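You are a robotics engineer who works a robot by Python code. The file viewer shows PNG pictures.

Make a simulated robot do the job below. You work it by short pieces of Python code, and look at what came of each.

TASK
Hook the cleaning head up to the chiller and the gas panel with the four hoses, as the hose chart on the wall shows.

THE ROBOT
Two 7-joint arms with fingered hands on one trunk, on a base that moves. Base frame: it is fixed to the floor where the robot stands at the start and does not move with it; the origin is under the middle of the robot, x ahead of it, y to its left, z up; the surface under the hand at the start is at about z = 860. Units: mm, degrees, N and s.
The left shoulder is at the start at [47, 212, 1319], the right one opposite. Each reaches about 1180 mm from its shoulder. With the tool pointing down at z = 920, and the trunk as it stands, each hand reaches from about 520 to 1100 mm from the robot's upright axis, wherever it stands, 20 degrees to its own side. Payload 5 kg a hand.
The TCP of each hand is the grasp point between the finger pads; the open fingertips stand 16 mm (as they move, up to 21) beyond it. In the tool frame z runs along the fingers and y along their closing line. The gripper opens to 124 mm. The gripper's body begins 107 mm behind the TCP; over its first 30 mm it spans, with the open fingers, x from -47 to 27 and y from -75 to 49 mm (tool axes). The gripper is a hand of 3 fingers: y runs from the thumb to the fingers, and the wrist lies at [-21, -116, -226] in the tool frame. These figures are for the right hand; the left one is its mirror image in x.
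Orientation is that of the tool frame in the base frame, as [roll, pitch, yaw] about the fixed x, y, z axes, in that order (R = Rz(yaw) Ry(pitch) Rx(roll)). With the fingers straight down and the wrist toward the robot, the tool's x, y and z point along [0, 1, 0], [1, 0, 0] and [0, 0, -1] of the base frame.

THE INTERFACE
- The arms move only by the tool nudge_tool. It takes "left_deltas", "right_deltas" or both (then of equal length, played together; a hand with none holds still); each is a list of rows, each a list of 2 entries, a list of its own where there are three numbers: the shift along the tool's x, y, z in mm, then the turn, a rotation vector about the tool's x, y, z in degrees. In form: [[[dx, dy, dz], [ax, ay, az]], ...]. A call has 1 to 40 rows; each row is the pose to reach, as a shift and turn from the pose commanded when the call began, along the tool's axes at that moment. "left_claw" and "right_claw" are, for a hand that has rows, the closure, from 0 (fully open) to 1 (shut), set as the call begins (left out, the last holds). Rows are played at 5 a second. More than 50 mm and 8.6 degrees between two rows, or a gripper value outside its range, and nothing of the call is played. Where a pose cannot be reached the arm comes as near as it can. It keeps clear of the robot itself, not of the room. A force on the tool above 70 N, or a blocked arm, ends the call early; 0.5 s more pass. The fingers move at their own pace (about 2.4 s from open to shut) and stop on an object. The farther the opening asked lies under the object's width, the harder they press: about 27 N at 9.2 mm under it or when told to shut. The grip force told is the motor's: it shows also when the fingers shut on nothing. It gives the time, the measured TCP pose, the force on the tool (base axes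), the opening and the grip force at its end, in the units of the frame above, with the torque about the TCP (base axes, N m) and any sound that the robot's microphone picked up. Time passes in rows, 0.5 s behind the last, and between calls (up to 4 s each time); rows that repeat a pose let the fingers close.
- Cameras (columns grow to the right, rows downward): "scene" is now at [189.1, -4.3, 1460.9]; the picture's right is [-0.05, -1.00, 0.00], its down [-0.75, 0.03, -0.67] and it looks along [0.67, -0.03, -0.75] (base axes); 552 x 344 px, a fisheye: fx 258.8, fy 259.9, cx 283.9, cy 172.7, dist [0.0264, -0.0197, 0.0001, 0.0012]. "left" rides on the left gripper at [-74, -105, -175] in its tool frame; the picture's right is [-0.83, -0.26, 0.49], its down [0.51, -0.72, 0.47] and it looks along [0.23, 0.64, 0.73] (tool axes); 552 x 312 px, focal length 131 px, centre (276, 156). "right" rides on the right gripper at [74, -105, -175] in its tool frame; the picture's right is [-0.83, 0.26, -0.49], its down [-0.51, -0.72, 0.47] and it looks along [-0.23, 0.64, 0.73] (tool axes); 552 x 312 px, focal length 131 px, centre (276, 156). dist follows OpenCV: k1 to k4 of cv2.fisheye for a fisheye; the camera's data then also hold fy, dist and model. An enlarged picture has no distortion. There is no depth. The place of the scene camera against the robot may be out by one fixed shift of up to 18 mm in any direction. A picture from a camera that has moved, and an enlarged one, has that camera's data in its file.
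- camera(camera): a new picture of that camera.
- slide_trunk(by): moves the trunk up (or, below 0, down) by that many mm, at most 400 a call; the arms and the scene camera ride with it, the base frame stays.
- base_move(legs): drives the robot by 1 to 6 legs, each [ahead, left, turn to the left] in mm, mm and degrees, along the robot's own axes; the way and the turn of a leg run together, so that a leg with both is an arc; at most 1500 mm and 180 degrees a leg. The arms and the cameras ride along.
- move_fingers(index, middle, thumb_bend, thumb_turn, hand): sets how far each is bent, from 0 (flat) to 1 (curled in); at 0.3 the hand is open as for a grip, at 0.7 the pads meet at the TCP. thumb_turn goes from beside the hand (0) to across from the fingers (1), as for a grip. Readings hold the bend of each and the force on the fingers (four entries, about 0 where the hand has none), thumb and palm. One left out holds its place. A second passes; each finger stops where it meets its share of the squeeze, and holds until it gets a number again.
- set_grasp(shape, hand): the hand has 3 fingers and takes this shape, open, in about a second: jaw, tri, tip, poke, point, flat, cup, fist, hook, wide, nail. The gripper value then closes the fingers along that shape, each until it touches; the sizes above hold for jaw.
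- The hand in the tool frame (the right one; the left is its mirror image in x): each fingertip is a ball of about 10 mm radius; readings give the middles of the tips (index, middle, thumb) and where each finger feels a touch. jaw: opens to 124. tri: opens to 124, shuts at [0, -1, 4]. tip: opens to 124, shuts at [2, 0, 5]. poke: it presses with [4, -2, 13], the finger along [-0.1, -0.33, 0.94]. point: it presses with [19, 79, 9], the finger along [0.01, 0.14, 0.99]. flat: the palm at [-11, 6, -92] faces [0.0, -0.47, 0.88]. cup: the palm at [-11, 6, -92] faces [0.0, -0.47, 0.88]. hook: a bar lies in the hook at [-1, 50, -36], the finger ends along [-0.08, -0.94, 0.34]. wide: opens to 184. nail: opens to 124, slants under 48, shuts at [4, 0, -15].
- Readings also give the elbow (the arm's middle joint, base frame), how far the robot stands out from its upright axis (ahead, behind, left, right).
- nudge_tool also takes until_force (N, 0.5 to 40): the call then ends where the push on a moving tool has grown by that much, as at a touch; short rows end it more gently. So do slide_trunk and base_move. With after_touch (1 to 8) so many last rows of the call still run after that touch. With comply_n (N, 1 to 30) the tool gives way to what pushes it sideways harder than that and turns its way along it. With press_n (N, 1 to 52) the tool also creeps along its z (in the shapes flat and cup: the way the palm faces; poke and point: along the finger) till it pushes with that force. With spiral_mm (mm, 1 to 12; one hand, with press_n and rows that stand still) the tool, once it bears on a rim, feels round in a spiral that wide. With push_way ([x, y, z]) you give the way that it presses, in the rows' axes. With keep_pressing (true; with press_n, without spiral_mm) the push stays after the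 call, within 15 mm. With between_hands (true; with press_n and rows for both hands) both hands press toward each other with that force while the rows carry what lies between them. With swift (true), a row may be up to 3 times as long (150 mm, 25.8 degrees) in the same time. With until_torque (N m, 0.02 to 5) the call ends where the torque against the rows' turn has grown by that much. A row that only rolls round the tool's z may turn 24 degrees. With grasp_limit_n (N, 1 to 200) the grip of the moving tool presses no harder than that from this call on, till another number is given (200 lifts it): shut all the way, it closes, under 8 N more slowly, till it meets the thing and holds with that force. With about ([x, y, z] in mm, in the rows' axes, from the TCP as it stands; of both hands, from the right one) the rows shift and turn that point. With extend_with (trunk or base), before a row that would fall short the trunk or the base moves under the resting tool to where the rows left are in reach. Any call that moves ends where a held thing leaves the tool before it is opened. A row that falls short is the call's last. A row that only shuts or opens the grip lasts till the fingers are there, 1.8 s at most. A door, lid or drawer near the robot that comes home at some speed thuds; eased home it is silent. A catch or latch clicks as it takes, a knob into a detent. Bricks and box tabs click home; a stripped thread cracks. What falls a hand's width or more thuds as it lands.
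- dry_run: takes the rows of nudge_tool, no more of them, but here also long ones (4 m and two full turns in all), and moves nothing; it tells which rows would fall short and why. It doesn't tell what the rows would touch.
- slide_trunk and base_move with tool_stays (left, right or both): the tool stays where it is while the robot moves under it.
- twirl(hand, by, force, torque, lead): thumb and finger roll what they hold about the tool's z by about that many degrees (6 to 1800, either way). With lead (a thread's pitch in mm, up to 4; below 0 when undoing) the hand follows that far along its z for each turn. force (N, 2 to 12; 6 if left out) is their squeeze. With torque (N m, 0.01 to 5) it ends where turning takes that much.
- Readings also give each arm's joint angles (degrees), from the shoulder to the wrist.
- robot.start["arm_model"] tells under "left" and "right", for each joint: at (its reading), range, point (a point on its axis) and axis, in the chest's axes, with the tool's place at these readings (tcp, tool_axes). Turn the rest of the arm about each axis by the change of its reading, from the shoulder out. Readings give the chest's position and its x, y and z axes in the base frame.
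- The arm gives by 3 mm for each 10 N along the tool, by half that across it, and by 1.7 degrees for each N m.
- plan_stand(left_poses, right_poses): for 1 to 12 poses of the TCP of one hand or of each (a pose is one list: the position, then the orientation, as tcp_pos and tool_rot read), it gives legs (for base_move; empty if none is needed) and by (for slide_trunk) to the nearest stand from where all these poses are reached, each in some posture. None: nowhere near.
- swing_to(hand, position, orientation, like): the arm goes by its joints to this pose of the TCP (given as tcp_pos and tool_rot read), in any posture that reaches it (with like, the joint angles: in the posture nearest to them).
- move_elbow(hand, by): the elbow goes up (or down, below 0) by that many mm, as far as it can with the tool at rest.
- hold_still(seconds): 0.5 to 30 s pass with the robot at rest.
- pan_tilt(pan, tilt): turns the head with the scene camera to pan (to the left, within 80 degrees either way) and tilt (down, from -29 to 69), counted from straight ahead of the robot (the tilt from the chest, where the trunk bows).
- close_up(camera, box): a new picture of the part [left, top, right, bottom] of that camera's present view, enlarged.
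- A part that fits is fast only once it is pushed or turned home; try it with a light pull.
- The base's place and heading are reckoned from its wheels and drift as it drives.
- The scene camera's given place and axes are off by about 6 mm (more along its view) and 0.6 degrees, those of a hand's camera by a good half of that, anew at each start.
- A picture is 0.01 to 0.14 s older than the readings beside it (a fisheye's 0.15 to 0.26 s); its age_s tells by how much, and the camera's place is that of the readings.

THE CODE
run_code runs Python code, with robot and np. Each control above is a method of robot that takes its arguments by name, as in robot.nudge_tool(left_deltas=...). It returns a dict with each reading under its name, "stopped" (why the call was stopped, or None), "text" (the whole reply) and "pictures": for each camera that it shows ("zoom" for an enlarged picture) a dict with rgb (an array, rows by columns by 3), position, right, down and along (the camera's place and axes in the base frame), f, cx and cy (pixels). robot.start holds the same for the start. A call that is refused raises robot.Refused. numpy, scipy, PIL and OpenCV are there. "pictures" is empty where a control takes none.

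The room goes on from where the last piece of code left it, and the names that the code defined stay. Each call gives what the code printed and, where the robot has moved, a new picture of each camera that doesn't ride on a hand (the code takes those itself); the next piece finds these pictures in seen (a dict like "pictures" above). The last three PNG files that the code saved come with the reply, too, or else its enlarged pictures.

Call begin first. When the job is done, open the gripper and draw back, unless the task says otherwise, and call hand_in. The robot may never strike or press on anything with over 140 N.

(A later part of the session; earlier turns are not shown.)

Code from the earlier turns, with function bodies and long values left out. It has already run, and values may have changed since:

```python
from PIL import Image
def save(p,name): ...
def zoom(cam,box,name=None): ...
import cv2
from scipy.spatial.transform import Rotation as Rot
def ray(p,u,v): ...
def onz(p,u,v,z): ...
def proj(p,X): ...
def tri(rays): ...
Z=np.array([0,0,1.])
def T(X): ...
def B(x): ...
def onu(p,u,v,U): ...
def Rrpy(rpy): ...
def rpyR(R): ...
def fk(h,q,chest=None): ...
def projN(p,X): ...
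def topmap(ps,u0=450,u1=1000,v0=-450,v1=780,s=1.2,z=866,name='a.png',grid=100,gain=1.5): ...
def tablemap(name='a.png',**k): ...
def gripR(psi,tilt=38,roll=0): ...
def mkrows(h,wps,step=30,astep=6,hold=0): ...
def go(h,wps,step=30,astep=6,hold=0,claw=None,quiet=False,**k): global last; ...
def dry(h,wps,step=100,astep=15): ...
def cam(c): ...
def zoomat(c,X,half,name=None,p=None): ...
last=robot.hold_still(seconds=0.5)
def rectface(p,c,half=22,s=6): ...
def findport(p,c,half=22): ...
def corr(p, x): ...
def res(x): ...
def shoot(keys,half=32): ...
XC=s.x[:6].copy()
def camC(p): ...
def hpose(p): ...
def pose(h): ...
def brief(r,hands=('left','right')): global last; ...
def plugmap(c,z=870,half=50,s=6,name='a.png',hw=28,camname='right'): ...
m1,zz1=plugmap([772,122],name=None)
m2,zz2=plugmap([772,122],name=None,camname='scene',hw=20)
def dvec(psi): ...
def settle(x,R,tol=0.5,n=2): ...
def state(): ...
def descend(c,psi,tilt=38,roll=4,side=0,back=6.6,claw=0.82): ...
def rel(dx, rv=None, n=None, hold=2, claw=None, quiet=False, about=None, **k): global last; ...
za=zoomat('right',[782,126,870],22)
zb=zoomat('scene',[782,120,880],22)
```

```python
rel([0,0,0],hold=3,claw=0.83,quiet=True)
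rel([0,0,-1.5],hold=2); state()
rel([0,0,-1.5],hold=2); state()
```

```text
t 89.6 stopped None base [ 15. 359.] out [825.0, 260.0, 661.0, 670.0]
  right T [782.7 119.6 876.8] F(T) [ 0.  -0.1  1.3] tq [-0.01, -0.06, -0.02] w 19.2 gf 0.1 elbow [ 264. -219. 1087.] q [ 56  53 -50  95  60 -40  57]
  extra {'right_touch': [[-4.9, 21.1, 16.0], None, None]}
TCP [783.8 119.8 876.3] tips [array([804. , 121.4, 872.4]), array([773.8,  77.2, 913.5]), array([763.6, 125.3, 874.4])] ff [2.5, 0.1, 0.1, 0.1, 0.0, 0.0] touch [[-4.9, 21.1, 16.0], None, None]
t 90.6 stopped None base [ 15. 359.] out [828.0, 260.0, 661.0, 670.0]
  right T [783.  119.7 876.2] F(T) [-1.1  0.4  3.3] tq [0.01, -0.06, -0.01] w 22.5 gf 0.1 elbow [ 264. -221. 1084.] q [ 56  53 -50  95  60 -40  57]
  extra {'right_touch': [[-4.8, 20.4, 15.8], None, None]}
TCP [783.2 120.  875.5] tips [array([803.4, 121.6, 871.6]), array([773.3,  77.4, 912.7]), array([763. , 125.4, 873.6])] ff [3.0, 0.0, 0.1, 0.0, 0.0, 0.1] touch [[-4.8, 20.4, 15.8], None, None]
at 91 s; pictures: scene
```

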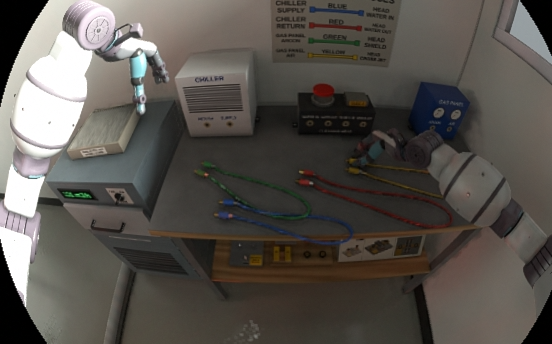

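```python
rel([0,0,-1.5],rv=-3*dvec(79.4),hold=2); state()
rel([0,0,0],hold=5,claw=1.0,grasp_limit_n=12); state()
za=zoomat('right',[782,126,870],22); zb=zoomat('scene',[782,120,880],22)
save(za,'a.png');save(zb,'b.png')
```

```text
t 91.7 stopped None base [ 15. 359.] out [826.0, 260.0, 661.0, 671.0]
  right T [782.9 119.1 876.2] F(T) [-1.3 -0.8  4.4] tq [0.07, 0.07, 0.04] w 22.0 gf 0.1 elbow [ 256. -221. 1082.] q [ 55  53 -49  96  56 -37  58]
  extra {'right_touch': [[-5.1, 21.6, 15.3], None, [-8.2, -22.9, 14.7]]}
TCP [783.1 119.4 875.4] tips [array([803.8, 119.7, 872.2]), array([771.4,  77.2, 912.5]), array([763. , 124.8, 872.5])] ff [1.3, 0.0, 0.1, 0.1, 3.2, 0.0] touch [[-5.1, 21.6, 15.3], None, [-8.2, -22.9, 14.7]]
t 93.4 stopped None base [ 15. 359.] out [818.0, 260.0, 661.0, 671.0]
  right T [782.9 119.5 875.8] F(T) [-2.  -0.6  4.6] tq [0.07, 0.06, -0.01] w 7.7 gf 12.0 elbow [ 255. -221. 1081.] q [ 55  53 -49  96  57 -38  58]
  extra {'right_touch': [[0.9, 5.7, 6.4], None, [-2.4, -12.5, 9.1]]}
TCP [782.8 120.5 875.5] tips [array([794.7, 123.7, 873.4]), array([770.5,  70.8, 921. ]), array([766.6, 126.7, 873.8])] ff [9.3, 0.1, 0.0, 0.1, 12.9, 0.1] touch [[0.9, 5.7, 6.4], None, [-2.4, -12.5, 9.1]]
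at 94 s; pictures: scene, a.png, b.png
```

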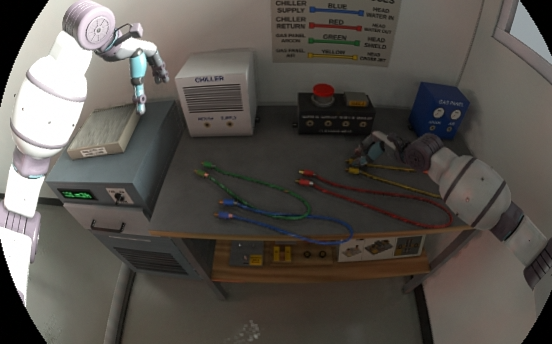

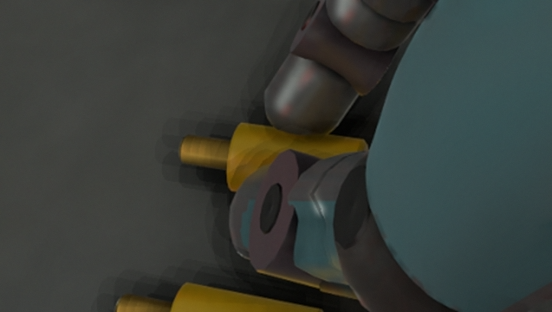

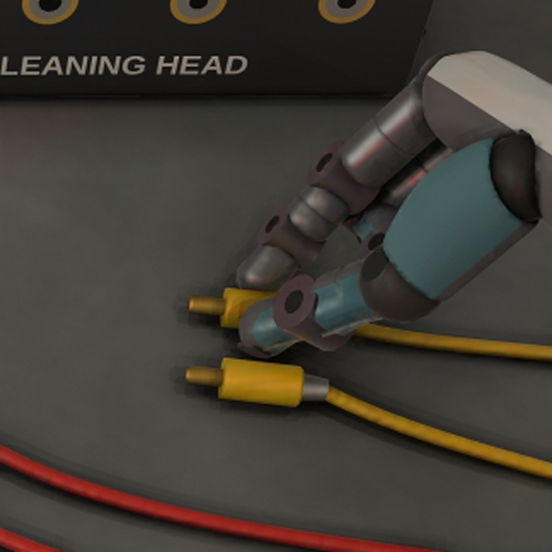

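```python
rel([0,0,15],n=3,hold=3); state()
za=zoomat('right',[782,126,882],22); zb=zoomat('scene',[782,120,890],22)
save(za,'a.png');save(zb,'b.png'); print(last['right_fingertips'],last['right_bend'])
```

```text
t 95.1 stopped stopped in row 5 (right hand): the held thing left the tool; the commanded pose is now the measured one base [ 15. 359.] out [824.0, 260.0, 661.0, 673.0]
  right T [785.1 118.8 889.9] F(T) [ 0.  -0.2 -0.4] tq [0.01, -0.03, -0.02] w 0.0 gf 4.9 elbow [ 256. -222. 1086.] q [ 55  53 -49  97  57 -39  58]
  extra {'stopped in row 5 (right hand)': 'the held thing left the tool; the commanded pose is now the measured one'}
TCP [784.6 118.  889. ] tips [array([794.3, 123.7, 886.4]), array([773.2,  75.4, 927.1]), array([775. , 121.9, 885.7])] ff [0.1, 0.2, 0.0, 0.0, 0.0, 0.0] touch None
[[4.3, 8.6, 6.5], [-11.5, -4.2, -57.0], [-0.6, -10.0, 4.1]] [0.68, 0.93, 0.7, 1.0]
at 95 s; pictures: scene, a.png, b.png
```

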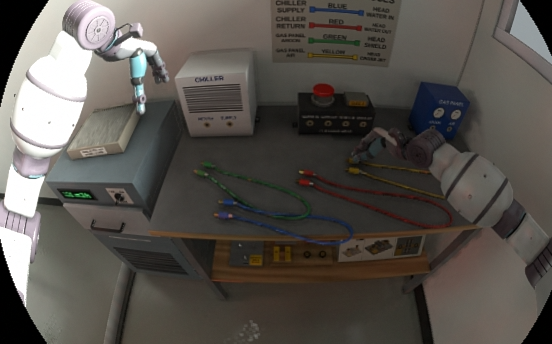

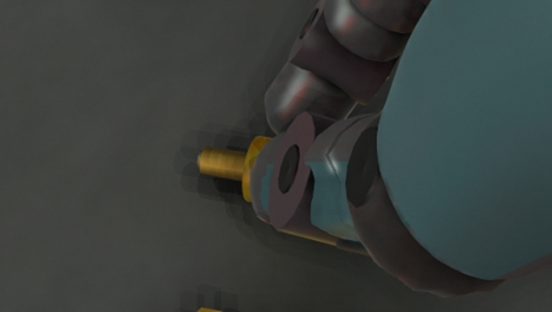

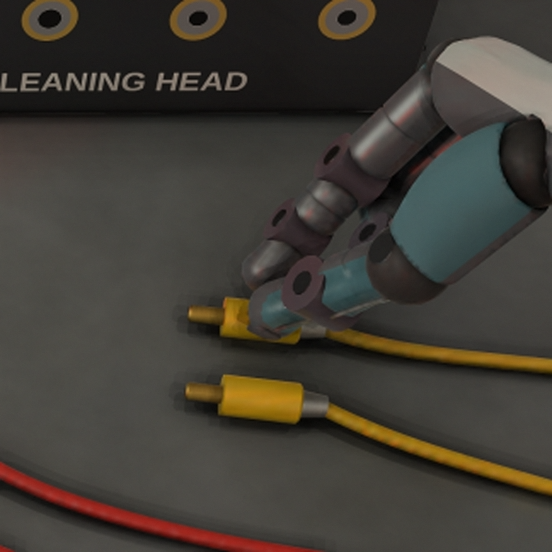

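```python
rel([0,0,40],claw=0.8,quiet=True)
Rv=gripR(80,90,-40)
go('right',[([750,120,1050],gripR(80,45)),([600,250,1170],Rv)],hold=2)
ims=[]
def tipview():
    X,R=pose('right'); z=zoomat('scene',T(X+R@np.array([0,0,-25])),32); return z
for sh,cl in [('tip',0.87),('nail',0.79),('nail',0.87),('nail',0.93)]:
    if sh!=last['right_shape']: last=robot.set_grasp(shape=sh,hand='right')
    rel([0,0,0],hold=8,claw=cl,quiet=True,grasp_limit_n=200); print(sh,cl,last['right_fingertips'],last['right_width'],last['right_bend'])
    ims.append(tipview()['rgb'])
Image.fromarray(np.vstack([np.hstack(ims[:2]),np.hstack(ims[2:])])).save('a.png')
```

```text
t 99.9 stopped None base [ 15. 359.] out [802.0, 260.0, 661.0, 720.0]
  right T [ 599.   249.9 1170. ] F(T) [-0.5  0.3  0.4] tq [-0.02, 0.0, 0.02] w 25.2 gf 0.1 elbow [ 173. -272. 1110.] q [ 42  63 -46 123  56  24  59]
tip 0.87 [[2.7, 18.0, 5.4], [-12.3, -5.2, -55.5], [-0.2, -20.5, 3.2]] 19.1 [0.64, 0.93, 0.64, 1.0]
nail 0.79 [[4.9, 22.8, -14.9], [-13.0, -3.4, -57.7], [3.4, -24.5, -16.1]] 26.4 [0.72, 0.93, 0.5, 1.0]
nail 0.87 [[4.5, 17.7, -14.2], [-13.2, -4.1, -55.4], [2.6, -19.3, -15.7]] 15.7 [0.73, 0.93, 0.5, 1.0]
nail 0.93 [[5.2, 13.9, -14.7], [-13.3, -4.7, -57.4], [1.8, -15.2, -17.5]] 8.2 [0.74, 0.93, 0.5, 1.0]
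at 113 s; pictures: scene, a.png
```

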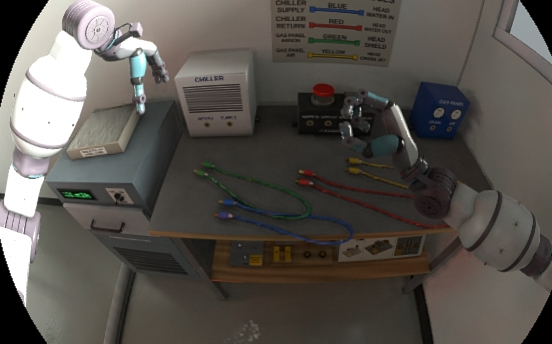

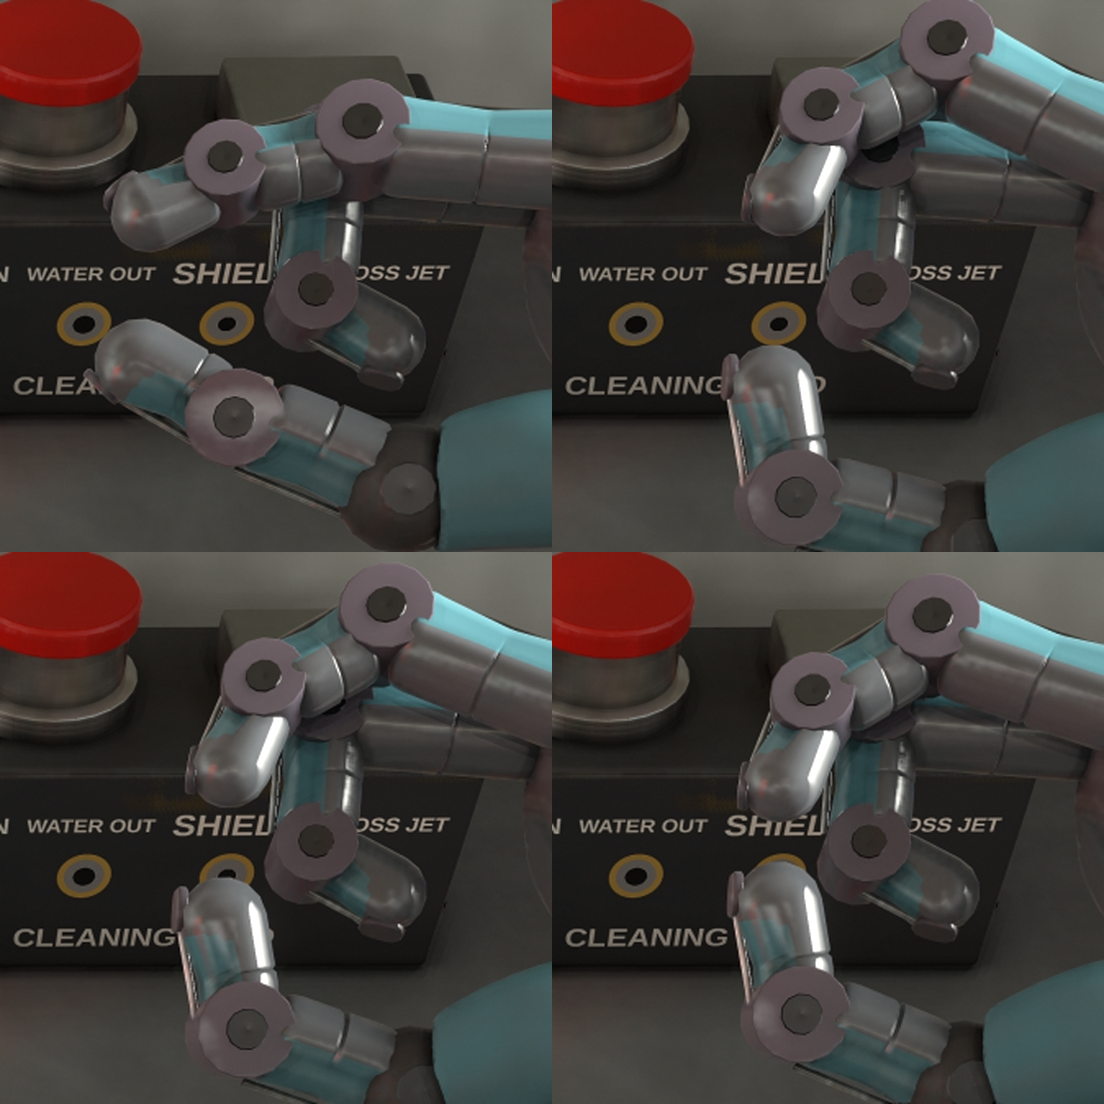

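```python
last=robot.set_grasp(shape='tip',hand='right')
go('right',[([750,120,1050],gripR(80,45)),([800,70,930],gripR(80,8))],hold=3,claw=0.81)
m1,zz1=plugmap([772,122],z=868,name=None)
m2,zz2=plugmap([772,122],z=868,name=None,camname='scene',hw=20)
Image.fromarray(np.hstack([m1,m2])).save('a.png'); save(zz1,'b.png')
```

```text
t 117.8 stopped None base [ 15. 359.] out [848.0, 260.0, 661.0, 661.0]
  right T [802.2  67.6 928.3] F(T) [ 0.3 -0.8 -0.4] tq [0.01, -0.01, 0.0] w 23.8 gf 0.0 elbow [ 315. -211. 1127.] q [ 68  51 -55  99  42 -66  55]
at 118 s; pictures: scene, a.png, b.png
```

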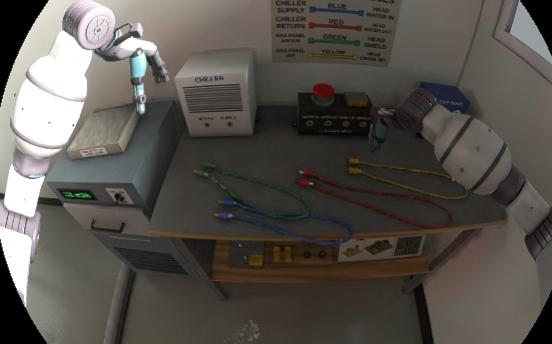

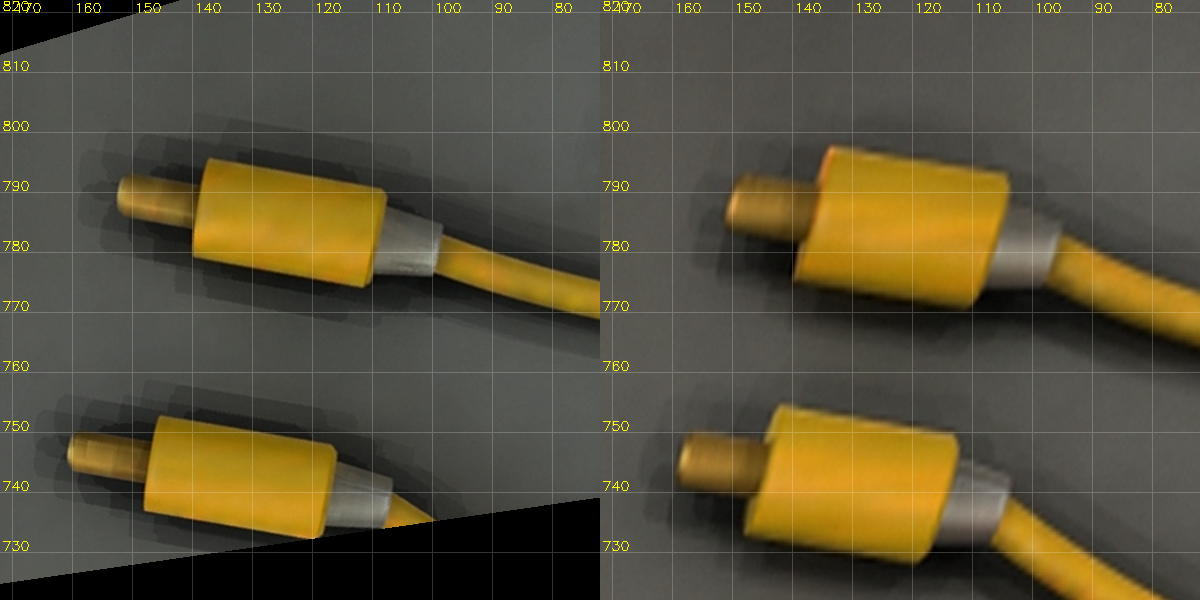

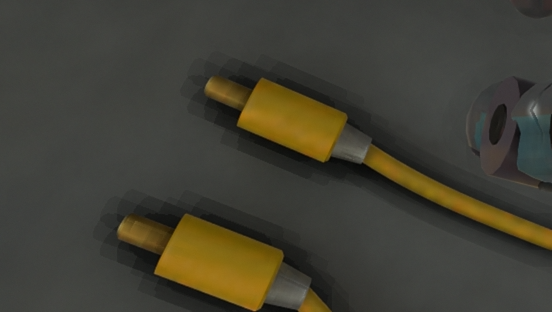

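```python
def pose(h):
    X1,R1=np.array(last[h+'_tcp_pos'],float),Rrpy(last[h+'_tool_rot'])
    if h=='right':
        X2,R2=hpose(cam('right'))
        if np.linalg.norm(X1-X2)>4: return X2,R2
        return (X1+X2)/2,Rot.from_matrix([R1,R2]).mean().as_matrix()
    return X1,R1
def hover(c,psi,tilt,roll=1,side=0,back=3,claw=0.81,z=893,pc=(1,0,4.5)):
    d=dvec(psi); rt=np.array([d[1],-d[0],0]); R=gripR(psi,tilt,roll)
    off=T(R@np.array(pc,float)); off[2]=0
    x=np.array([c[0],c[1],0])-back*d+side*rt-off
    go('right',[(x+[0,0,z+15],R),(x+[0,0,z],R)],hold=2,claw=claw,quiet=True,step=20)
    settle(x+[0,0,z],R,tol=1.5,n=1)
    return x,R
x,R=hover([785,124],80,8)
go('right',[(x+[0,0,878],R)],step=5,hold=2); state()
rel([0,0,0],hold=6,press_n=3,push_way=[float(v) for v in R.T@-Z]); state()
za=zoomat('right',[782,126,870],22); zb=zoomat('scene',[782,120,880],22)
save(za,'a.png');save(zb,'b.png')
```

```text
at [784.5 119.7 892.7] err [ 0.2  0.2 -0.3]
t 120.3 stopped None base [ 15. 359.] out [831.0, 260.0, 661.0, 639.0]
  right T [784.4 118.2 877.8] F(T) [-0. -0. -0.] tq [0.02, -0.04, -0.03] w 23.8 gf 0.0 elbow [ 318. -189. 1097.] q [ 65  47 -57 100  36 -66  60]
TCP [784.  118.3 877.6] tips [array([805.5, 117.6, 873.3]), array([776.5,  98.1, 932.6]), array([761.4, 123.2, 873.9])] ff [0.1, 0.0, 0.0, 0.0, 0.1, 0.0] touch None
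t 122.1 stopped None base [ 15. 359.] out [830.0, 260.0, 661.0, 638.0]
  right T [785.2 119.8 877.2] F(T) [-0.  -0.8  2.4] tq [-0.01, -0.04, -0.02] w 21.8 gf 0.0 elbow [ 319. -189. 1095.] q [ 65  47 -57 100  36 -66  61]
  extra {'right_touch': [[0.4, 23.2, 16.6], None, None]}
TCP [784.9 119.6 876.9] tips [array([806.6, 118.1, 871. ]), array([777.3,  99.5, 932. ]), array([762.4, 124.5, 873.1])] ff [3.1, 0.0, 0.0, 0.0, 0.1, 0.0] touch [[0.4, 23.2, 16.6], None, None]
at 122 s; pictures: scene, a.png, b.png
```

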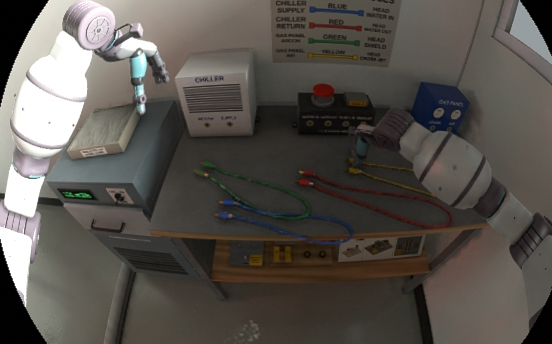

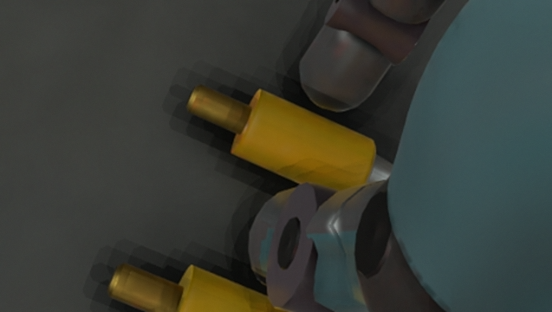

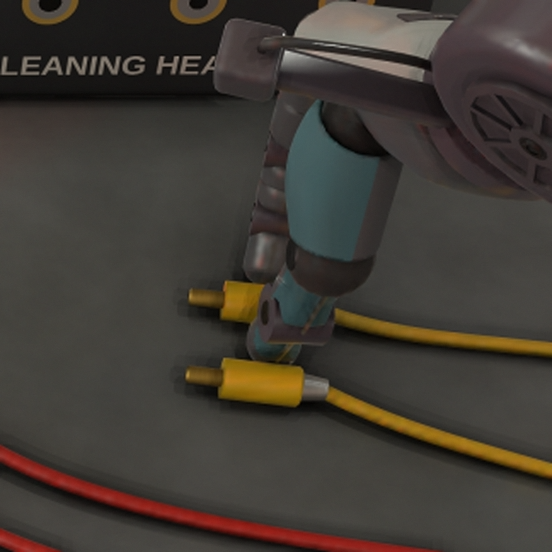

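```python
def down(R): return [float(v) for v in R.T@-Z]
def tipsinfo():
    t=np.array(last['right_fingertips']); print('   tips',t[0],t[2],'dist',np.linalg.norm(t[0]-t[2]).round(1),'w',last['right_width'],'ff',last['right_finger forces'],'touch',last.get('right_touch'))
rel([0,0,0],rv=-2*dvec(80),hold=4,press_n=3,push_way=down(R)); state()
rel([0,0,0],hold=8,claw=1.0,grasp_limit_n=5,press_n=3,push_way=down(R)); state(); tipsinfo()
rel([0,0,12],n=2,hold=3); state(); tipsinfo()
za=zoomat('right',[782,126,880],22); zb=zoomat('scene',[782,120,890],22)
save(za,'a.png');save(zb,'b.png')
```

```text
t 123.6 stopped None base [ 15. 359.] out [830.0, 260.0, 661.0, 640.0]
  right T [782.9 119.5 877.9] F(T) [ 0.2 -0.4  2.9] tq [-0.02, 0.07, -0.02] w 25.2 gf 0.0 elbow [ 311. -189. 1091.] q [ 64  48 -57 100  34 -65  62]
  extra {'right_touch': [None, None, [-8.0, -24.0, 15.6]]}
TCP [783.3 119.9 877.2] tips [array([806.1, 118.3, 872.5]), array([774.1,  99.9, 932.1]), array([762. , 124.1, 873.2])] ff [0.0, 0.1, 0.0, 0.0, 3.1, 0.0] touch [None, None, [-8.0, -24.0, 15.6]]
t 126.3 stopped None base [ 15. 359.] out [823.0, 260.0, 661.0, 640.0]
  right T [782.6 119.5 878.3] F(T) [-1.   0.3  2.7] tq [0.03, 0.07, -0.04] w 5.6 gf 5.1 elbow [ 311. -189. 1091.] q [ 64  48 -57 101  34 -65  62]
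  extra {'right_touch': [[1.4, 6.4, 6.8], None, [-1.7, -11.5, 7.9]]}
TCP [783.1 119.9 877.6] tips [array([798.3, 121. , 872. ]), array([774.9,  98.1, 945. ]), array([767.4, 122.8, 873. ])] ff [6.2, 0.0, 0.0, 0.1, 8.8, 0.0] touch [[1.4, 6.4, 6.8], None, [-1.7, -11.5, 7.9]]
   tips [ 3.  14.7  6.3] [ -0.6 -16.    4.3] dist 31.0 w 5.6 ff [6.2, 0.0, 0.0, 0.1, 8.8, 0.0] touch [[1.4, 6.4, 6.8], None, [-1.7, -11.5, 7.9]]
t 127.4 stopped None base [ 15. 359.] out [823.0, 260.0, 661.0, 642.0]
  right T [784.9 119.2 888.2] F(T) [-0.   0.3 -0.1] tq [-0.01, 0.0, 0.01] w 5.6 gf 5.1 elbow [ 314. -192. 1094.] q [ 64  48 -56 101  34 -66  62]
  extra {'right_touch': [[1.9, 7.5, 7.3], None, [0.2, -8.1, 6.4]]}
TCP [784.3 119.2 887.6] tips [array([799.6, 120.3, 882. ]), array([776.3,  97.4, 955.1]), array([768.7, 122.1, 883. ])] ff [6.0, 0.0, 0.0, 0.1, 6.1, 0.0] touch [[1.9, 7.5, 7.3], None, [0.2, -8.1, 6.4]]
   tips [ 3.  14.7  6.3] [ -0.6 -16.    4.3] dist 31.0 w 5.6 ff [6.0, 0.0, 0.0, 0.1, 6.1, 0.0] touch [[1.9, 7.5, 7.3], None, [0.2, -8.1, 6.4]]
at 127 s; pictures: scene, a.png, b.png
```

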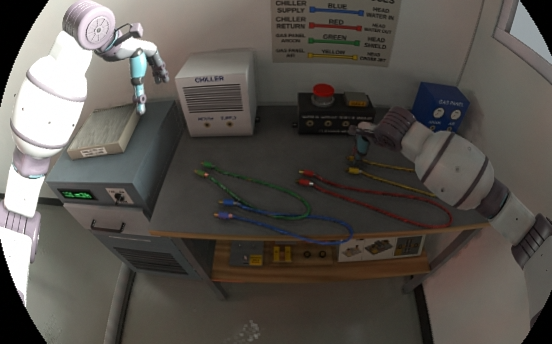

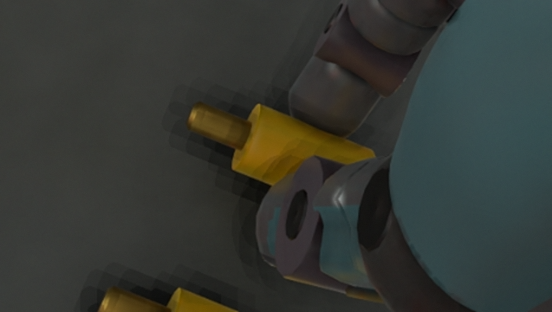

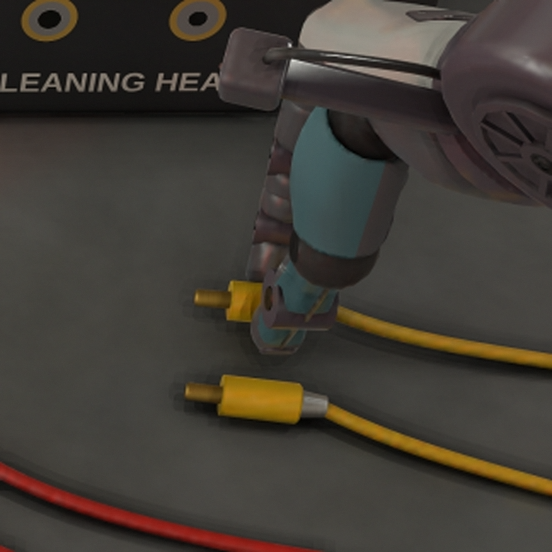

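```python
ims=[]
for f in (9,14,20,30):
    r=rel([0,0,0],hold=6,claw=1.0,grasp_limit_n=f,quiet=True); print(f,r['right_gripper_force']); tipsinfo()
    ims.append(zoomat('right',[782,126,880],22)['rgb'])
    if r['stopped'] or not r.get('right_touch'): break
ims+=[ims[0]*0]*(4-len(ims))
Image.fromarray(np.vstack([np.hstack(ims[:2]),np.hstack(ims[2:])])).save('a.png')
```

```text
9 9.2
   tips [ 3.  14.7  6.3] [ -1.2 -16.1   3.5] dist 31.2 w 5.4 ff [9.6, 0.0, 0.0, 0.0, 9.7, 0.1] touch [[1.2, 6.3, 7.0], None, [0.7, -8.6, 5.8]]
14 14.0
   tips [ 2.9 13.4  5.3] [ -1.2 -16.1   3.5] dist 29.8 w 6.8 ff [14.5, 0.0, 0.1, 0.1, 14.9, 0.0] touch [[2.5, 7.2, 5.5], None, [0.0, -7.1, 5.8]]
20 20.8
   tips [ 2.9 13.   6.5] [ -0.9 -15.4   3.2] dist 28.8 w 5.3 ff [18.6, 0.1, 0.0, 0.0, 18.4, 0.0] touch [[1.6, 7.9, 6.6], None, [0.7, -7.3, 5.3]]
30 27.0
   tips [ 2.9 13.   6.5] [ -0.9 -15.4   3.2] dist 28.8 w 4.8 ff [24.6, 0.0, 0.1, 0.0, 24.6, 0.0] touch [[2.8, 6.6, 6.2], None, [0.4, -8.0, 5.6]]
at 133 s; pictures: scene, a.png
```

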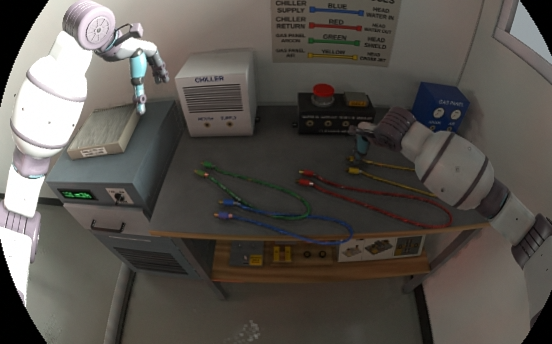

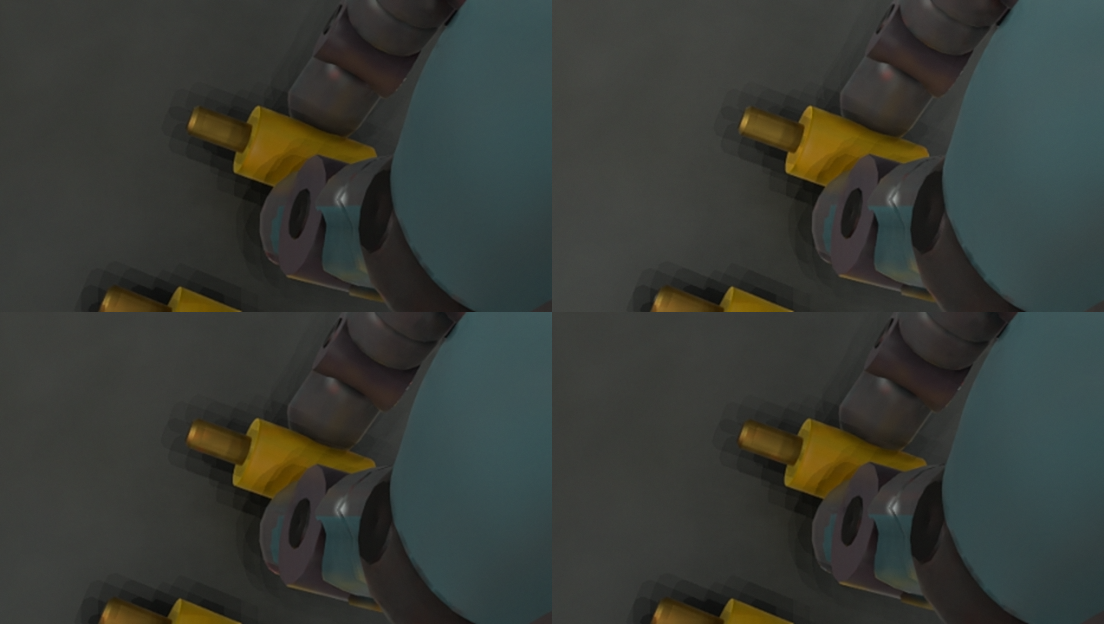

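```python
def toolmap(p,X,R,plane='xz',off=0,a0=-60,a1=110,b0=-220,b1=40,s=3.5,grid=20,gain=1.4):
    # picture on a plane of the tool frame: columns = x, rows = second axis
    A=a0+np.arange(int((a1-a0)*s))/s; Bb=b0+np.arange(int((b1-b0)*s))/s
    Bg,Ag=np.meshgrid(Bb,A,indexing='ij')
    P=np.stack([Ag,Ag*0+off,Bg],-1) if plane=='xz' else np.stack([Ag,Bg,Ag*0+off],-1)
    a,b=projN(p,X+P@R.T)
    out=cv2.remap(np.ascontiguousarray(p['rgb']),np.nan_to_num(a,nan=-9).astype(np.float32),np.nan_to_num(b,nan=-9).astype(np.float32),cv2.INTER_CUBIC)
    out=np.clip(out*gain,0,255).astype(np.uint8); ov=out.copy()
    for v in range(int(np.ceil(a0/grid)*grid),int(a1),grid):
        x=int(round((v-a0)*s)); cv2.line(ov,(x,0),(x,out.shape[0]),(255,255,255),1)
        for o in(out,ov): cv2.putText(o,str(v),(x+2,12),0,0.4,(255,255,0),1)
    for v in range(int(np.ceil(b0/grid)*grid),int(b1),grid):
        y=int(round((v-b0)*s)); cv2.line(ov,(0,y),(out.shape[1],y),(255,255,255),1)
        for o in(out,ov): cv2.putText(o,str(v),(2,y-2),0,0.4,(255,255,0),1)
    return cv2.addWeighted(out,0.75,ov,0.25,0)
X,R=pose('right')
zs=zoomat('scene',T(X+R@np.array([20,20,-80])),45)
m=toolmap(zs,X,R,'xz',30)
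zh=corr(zoomat('right',T(X+R@np.array([10,0,8])),22),XC); X2,R2=hpose(cam('right'))
m2=toolmap(zh,X2,R2,'xy',9.5,-20,50,-25,25,s=9,grid=10)
Image.fromarray(m).save('a.png');Image.fromarray(m2).save('b.png'); save(zs,'c.png')
print(R.T@(zs['position']-X))
```

```text
[ 209.98 -607.5  -559.77]
at 133 s; pictures: a.png, b.png, c.png
```

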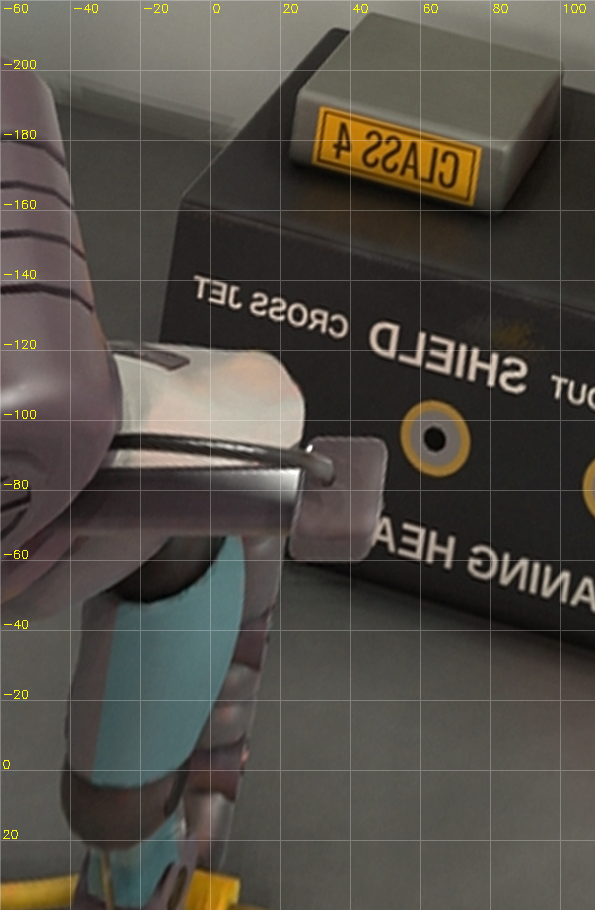

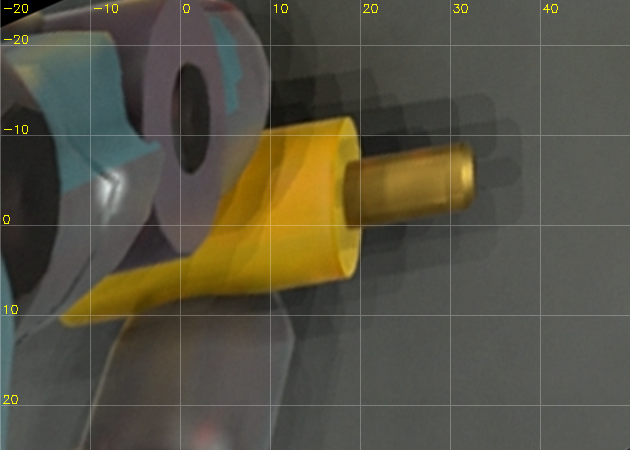

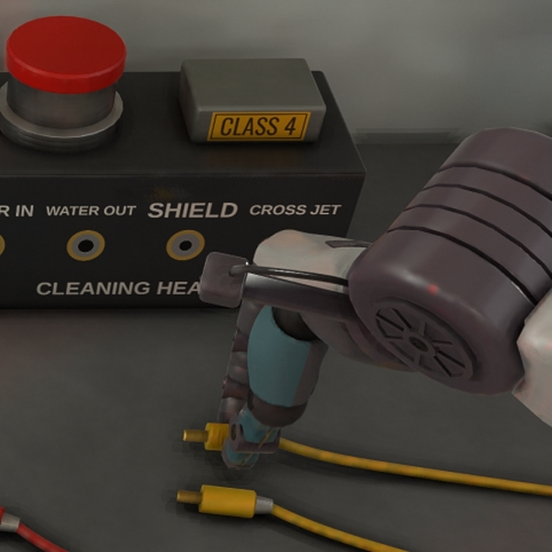

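```python
rel([20,-5,0],hold=1,quiet=True)
rel([0,0,-12],n=8,hold=0,until_force=1.5)
rel([0,0,0],hold=5,claw=0.8,quiet=True)
rel([0,0,25],hold=0,quiet=True)
go('right',[([815,60,925],gripR(80,28))],hold=3)
m1,zz1=plugmap([795,122],z=868,name='a.png')
```

```text
t 136.6 stopped stopped in row 8 (right hand): the force on the tool changed by as much as was asked; the commanded pose now lies on the row's line, as far along as the tool got base [ 15. 359.] out [843.0, 260.0, 661.0, 633.0]
  right T [804.7 114.5 877.4] F(T) [-0.1 -0.1 -0.1] tq [-0.01, 0.02, 0.01] w 4.8 gf 27.5 elbow [ 320. -183. 1092.] q [ 65  46 -56  97  34 -64  60]
  extra {'right_touch': [[2.5, 6.9, 6.5], None, [-0.7, -7.5, 5.6]], 'stopped in row 8 (right hand)': "the force on the tool changed by as much as was asked; the commanded pose now lies on the row's line, as far along as the tool got"}
t 141.1 stopped None base [ 15. 359.] out [861.0, 260.0, 661.0, 676.0]
  right T [816.7  61.3 923.7] F(T) [ 0.4  0.4 -0.3] tq [0.0, -0.01, -0.01] w 27.2 gf 0.0 elbow [ 278. -226. 1113.] q [ 61  54 -48  94  58 -47  51]
at 141 s; pictures: scene, a.png
```

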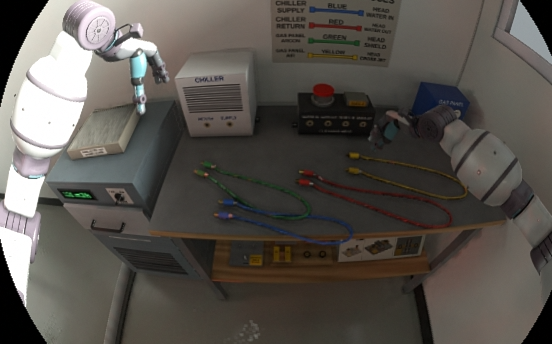

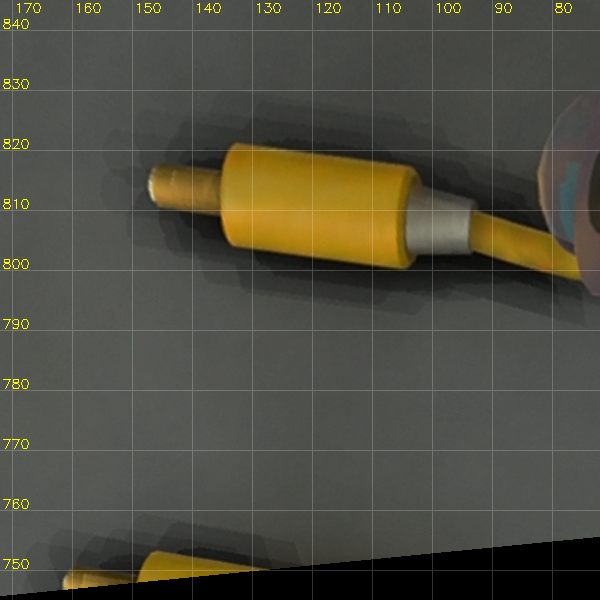

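```python
def seat_tips(x,R,psi):
    go('right',[(x+[0,0,879],R)],step=5,hold=1,quiet=True)
    for i in range(3):
        rel([0,0,0],hold=5,press_n=3,push_way=down(R),quiet=True)
        ff=last['right_finger forces']; print('  seat',T(last['right_tcp_pos']).round(1),ff,last.get('right_touch'))
        if min(ff[0],ff[4])>0.4 or i==2: break
        rel([0,0,0.3],rv=(-1 if ff[0]>ff[4] else 1)*(1.5 if i==0 else 1.0)*dvec(psi),hold=0,quiet=True)
def close_lift(R,lift=12):
    rel([0,0,0],hold=8,claw=1.0,grasp_limit_n=5,press_n=3,push_way=down(R),quiet=True); tipsinfo()
    r=rel([0,0,lift],n=2,hold=2,quiet=True); tipsinfo()
def squeeze(fs=(10,18,30)):
    for f in fs:
        r=rel([0,0,0],hold=4,claw=1.0,grasp_limit_n=f,quiet=True); print(f,r['right_gripper_force'],end=''); tipsinfo()
        if r['stopped'] or not r.get('right_touch'): return False
    return True
x,R=hover([810.7,118.5],77,28,roll=0.5,back=3,claw=0.8)
seat_tips(x,R,77)
za=zoomat('right',[810,118,870],22)
close_lift(R)
zb=zoomat('right',[810,118,880],22)
ok=squeeze()
zc=zoomat('right',[810,118,880],22)
Image.fromarray(np.vstack([za['rgb'],zb['rgb'],zc['rgb']])).save('a.png')
```

```text
at [809.1 114.  892.9] err [-0.3  1.3 -0.1]
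  seat [810.4 112.  877.1] [0.0, 0.1, 0.0, 0.0, 4.6, 0.0] [None, None, [-7.3, -24.8, 15.7]]
  seat [810.8 111.7 876.9] [1.7, 0.0, 0.1, 0.1, 1.6, 0.1] [[-6.3, 23.8, 15.4], None, [-8.4, -25.6, 15.8]]
   tips [ 2.7 14.6  5.9] [  1.1 -16.2   4. ] dist 30.9 w 8.2 ff [3.9, 0.1, 0.1, 0.0, 6.2, 0.0] touch [[0.7, 7.4, 8.1], None, [-3.1, -12.4, 9.0]]
   tips [ 2.8 15.5  5. ] [ -0.3 -16.4   3.9] dist 32.1 w 8.2 ff [2.9, 0.1, 0.0, 0.0, 3.1, 0.0] touch [[0.9, 8.0, 7.3], None, [0.1, -6.9, 5.8]]
10 4.5   tips [ 2.8 15.5  5. ] [ -0.3 -16.4   3.9] dist 32.1 w 7.8 ff [4.7, 0.0, 0.1, 0.0, 4.7, 0.0] touch [[1.0, 8.5, 6.5], None, [-0.6, -6.8, 7.7]]
STOPPED stopped in row 5 (right hand): the held thing left the tool; the commanded pose is now the measured one
18 5.0   tips [ 2.9 10.1  5.2] [-0.1 -9.4  2.1] dist 20.0 w 0.0 ff [0.0, 0.0, 0.0, 0.0, 0.0, 0.0] touch None
at 153 s; pictures: scene, a.png
```

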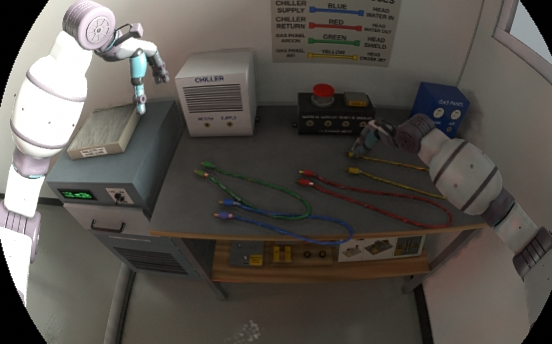

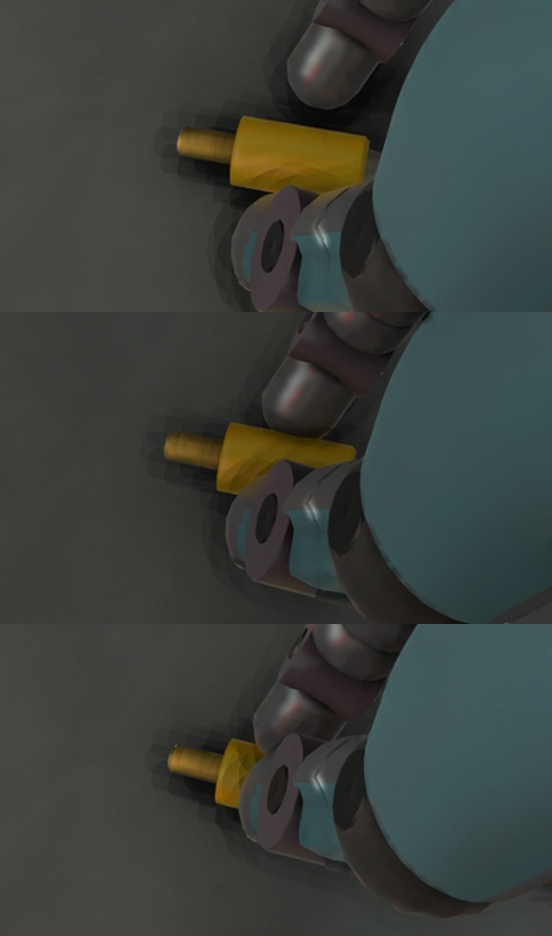

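```python
rel([0,0,30],hold=0,claw=0.79,quiet=True)
last=robot.set_grasp(shape='nail',hand='right')
go('right',[([825,60,915],gripR(80,3))],hold=10,claw=0.78,grasp_limit_n=200)
m1,zz1=plugmap([805,118],z=868,name='a.png'); tipsinfo()
```

```text
t 158.8 stopped None base [ 15. 359.] out [891.0, 260.0, 661.0, 642.0]
  right T [823.9  60.8 913.1] F(T) [-0.1  0.1 -0.1] tq [-0.03, 0.02, -0.02] w 27.0 gf 0.1 elbow [ 330. -193. 1118.] q [ 69  48 -55  94  39 -68  52]
   tips [  3.8  22.8 -15. ] [  3.  -24.  -16.8] dist 46.8 w 27.0 ff [0.1, 0.1, 0.0, 0.1, 0.0, 0.0] touch None
at 159 s; pictures: scene, a.png
```

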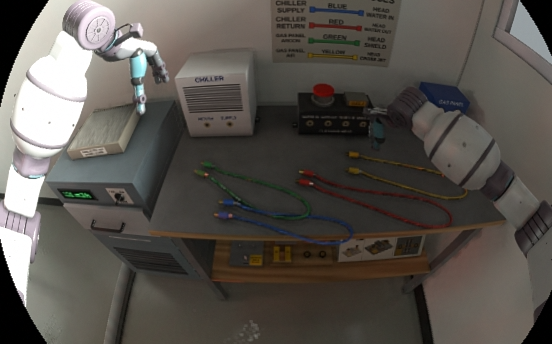

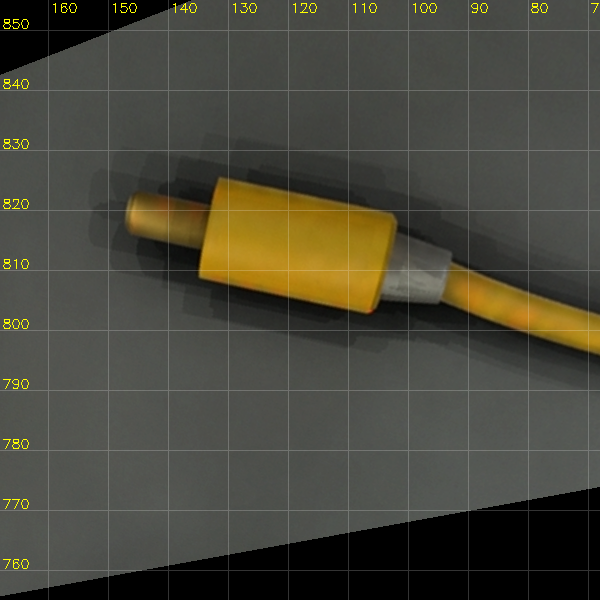

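```python
def seat_tips(x,R,psi,z0=879):
    go('right',[(x+[0,0,z0],R)],step=5,hold=1,quiet=True)
    for i in range(3):
        rel([0,0,0],hold=6,press_n=3,push_way=down(R),quiet=True)
        ff=last['right_finger forces']; print('  seat',T(last['right_tcp_pos']).round(1),ff,last.get('right_touch'))
        if min(ff[0],ff[4])>0.4 or i==2 or max(ff)<1: break
        rel([0,0,0.3],rv=(-1 if ff[0]>ff[4] else 1)*(1.5 if i==0 else 1.0)*dvec(psi),hold=0,quiet=True)
x,R=hover([814.3,118.7],77,6,roll=0,back=5,claw=0.78,z=875,pc=(3.5,0,-15.5))
seat_tips(x,R,77,861)
za=zoomat('right',[810,118,870],22); zb=zoomat('scene',[810,118,880],22)
save(za,'a.png');save(zb,'b.png')
```

```text
at [812.8 111.8 874.9] err [ 0.1 -0.2 -0.1]
  seat [813.8 111.4 855. ] [1.4, 0.1, 0.0, 0.0, 1.8, 0.1] [[7.8, 19.5, -4.7], None, [-2.3, -16.0, -6.2]]
at 164 s; pictures: scene, a.png, b.png
```

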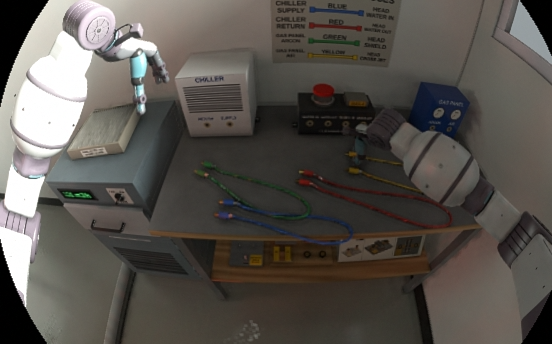

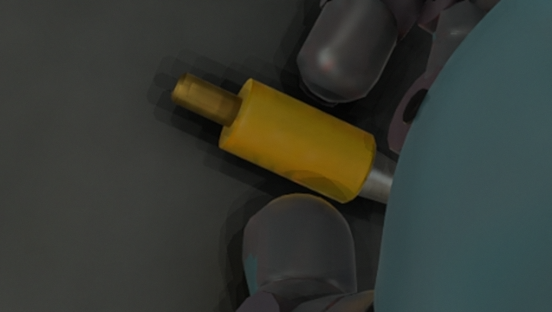

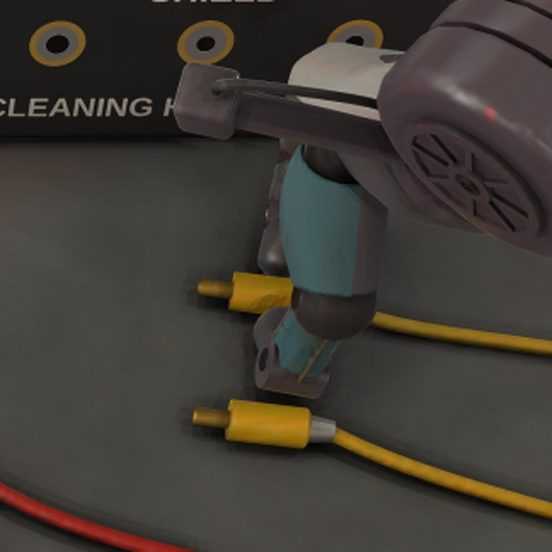

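```python
close_lift(R)
zb=zoomat('right',[810,118,880],22)
ok=squeeze()
zc=zoomat('right',[810,118,880],22)
Image.fromarray(np.vstack([zb['rgb'],zc['rgb']])).save('a.png'); state()
```

```text
tips [  6.4  13.8 -15.1] [  2.9 -17.4 -17. ] dist 31.5 w 11.7 ff [5.3, 0.0, 0.0, 0.0, 4.0, 0.1] touch [[4.3, 9.9, -10.7], None, [1.3, -9.2, -14.3]]
   tips [  6.4  13.8 -15.1] [  2.9 -17.4 -17. ] dist 31.5 w 11.1 ff [3.3, 0.0, 0.0, 0.1, 3.4, 0.1] touch [[4.9, 6.8, -14.1], None, [3.5, -9.3, -14.7]]
10 10.2   tips [  6.1  13.9 -13.9] [  2.8 -17.3 -16.3] dist 31.5 w 9.3 ff [8.3, 0.0, 0.1, 0.0, 8.7, 0.0] touch [[4.8, 8.0, -13.2], None, [3.0, -8.3, -15.2]]
18 17.9   tips [  7.1  13.7 -14. ] [  2.9 -15.7 -17.8] dist 29.9 w 8.7 ff [14.6, 0.0, 0.0, 0.0, 15.0, 0.0] touch [[5.2, 7.1, -12.6], None, [4.4, -9.2, -14.5]]
30 26.5   tips [  6.4  12.8 -14.5] [  2.7 -15.7 -17.3] dist 28.9 w 7.8 ff [25.4, 0.1, 0.0, 0.0, 25.7, 0.1] touch [[4.8, 7.5, -12.3], None, [2.7, -8.0, -14.9]]
TCP [813.7 110.5 864.7] tips [array([827.4, 112.3, 879.7]), array([806.3,  91.9, 934. ]), array([798.7, 115. , 882.3])] ff [25.4, 0.1, 0.0, 0.0, 25.7, 0.1] touch [[4.8, 7.5, -12.3], None, [2.7, -8.0, -14.9]]
at 170 s; pictures: scene, a.png
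```

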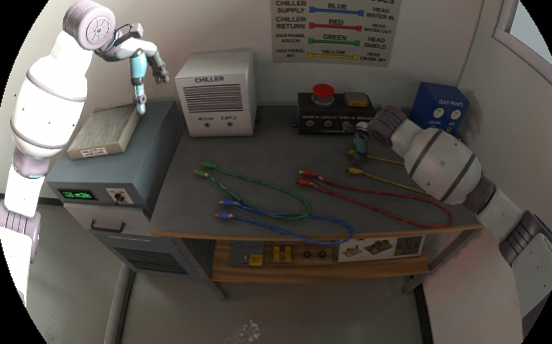

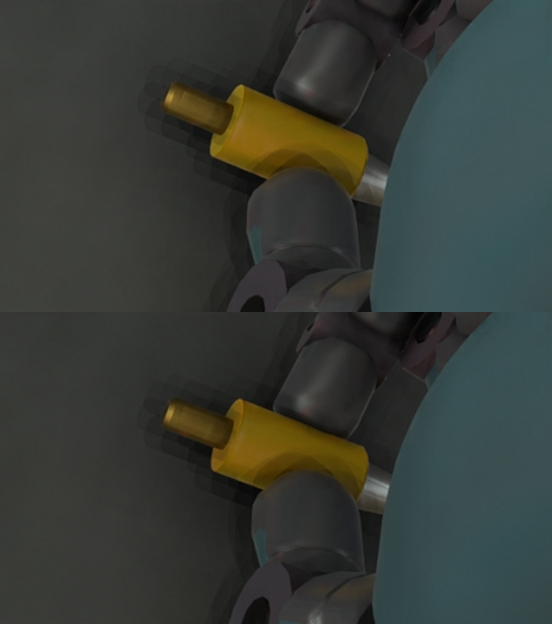

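```python
keep=[(corr(zoomat('right',[813,120,880],20),XC),hpose(cam('right')))]
rel([0,0,-12],n=8,hold=0,until_force=1.5)
rel([0,0,0],hold=5,claw=0.78,quiet=True)
rel([0,0,22],hold=0,quiet=True)
go('right',[([815,85,895],gripR(78,22))],hold=3)
m1,zz1=plugmap([812,118],z=868,name='a.png')
```

```text
t 172.2 stopped stopped in row 8 (right hand): the force on the tool changed by as much as was asked; the commanded pose now lies on the row's line, as far along as the tool got base [ 15. 359.] out [871.0, 260.0, 661.0, 616.0]
  right T [812.8 112.8 855.2] F(T) [ 0.7 -0.1  0.6] tq [-0.01, 0.0, 0.01] w 7.2 gf 26.9 elbow [ 332. -166. 1079.] q [ 64  44 -56  94  32 -67  60]
  extra {'right_touch': [[4.3, 7.0, -13.8], None, [2.7, -7.8, -14.5]], 'stopped in row 8 (right hand)': "the force on the tool changed by as much as was asked; the commanded pose now lies on the row's line, as far along as the tool got"}
t 176.6 stopped None base [ 15. 359.] out [879.0, 260.0, 661.0, 656.0]
  right T [816.3  83.2 896. ] F(T) [0.  0.  0.2] tq [0.01, -0.02, -0.03] w 27.7 gf 0.0 elbow [ 289. -206. 1091.] q [ 60  50 -48  95  46 -53  56]
at 177 s; pictures: scene, a.png
```

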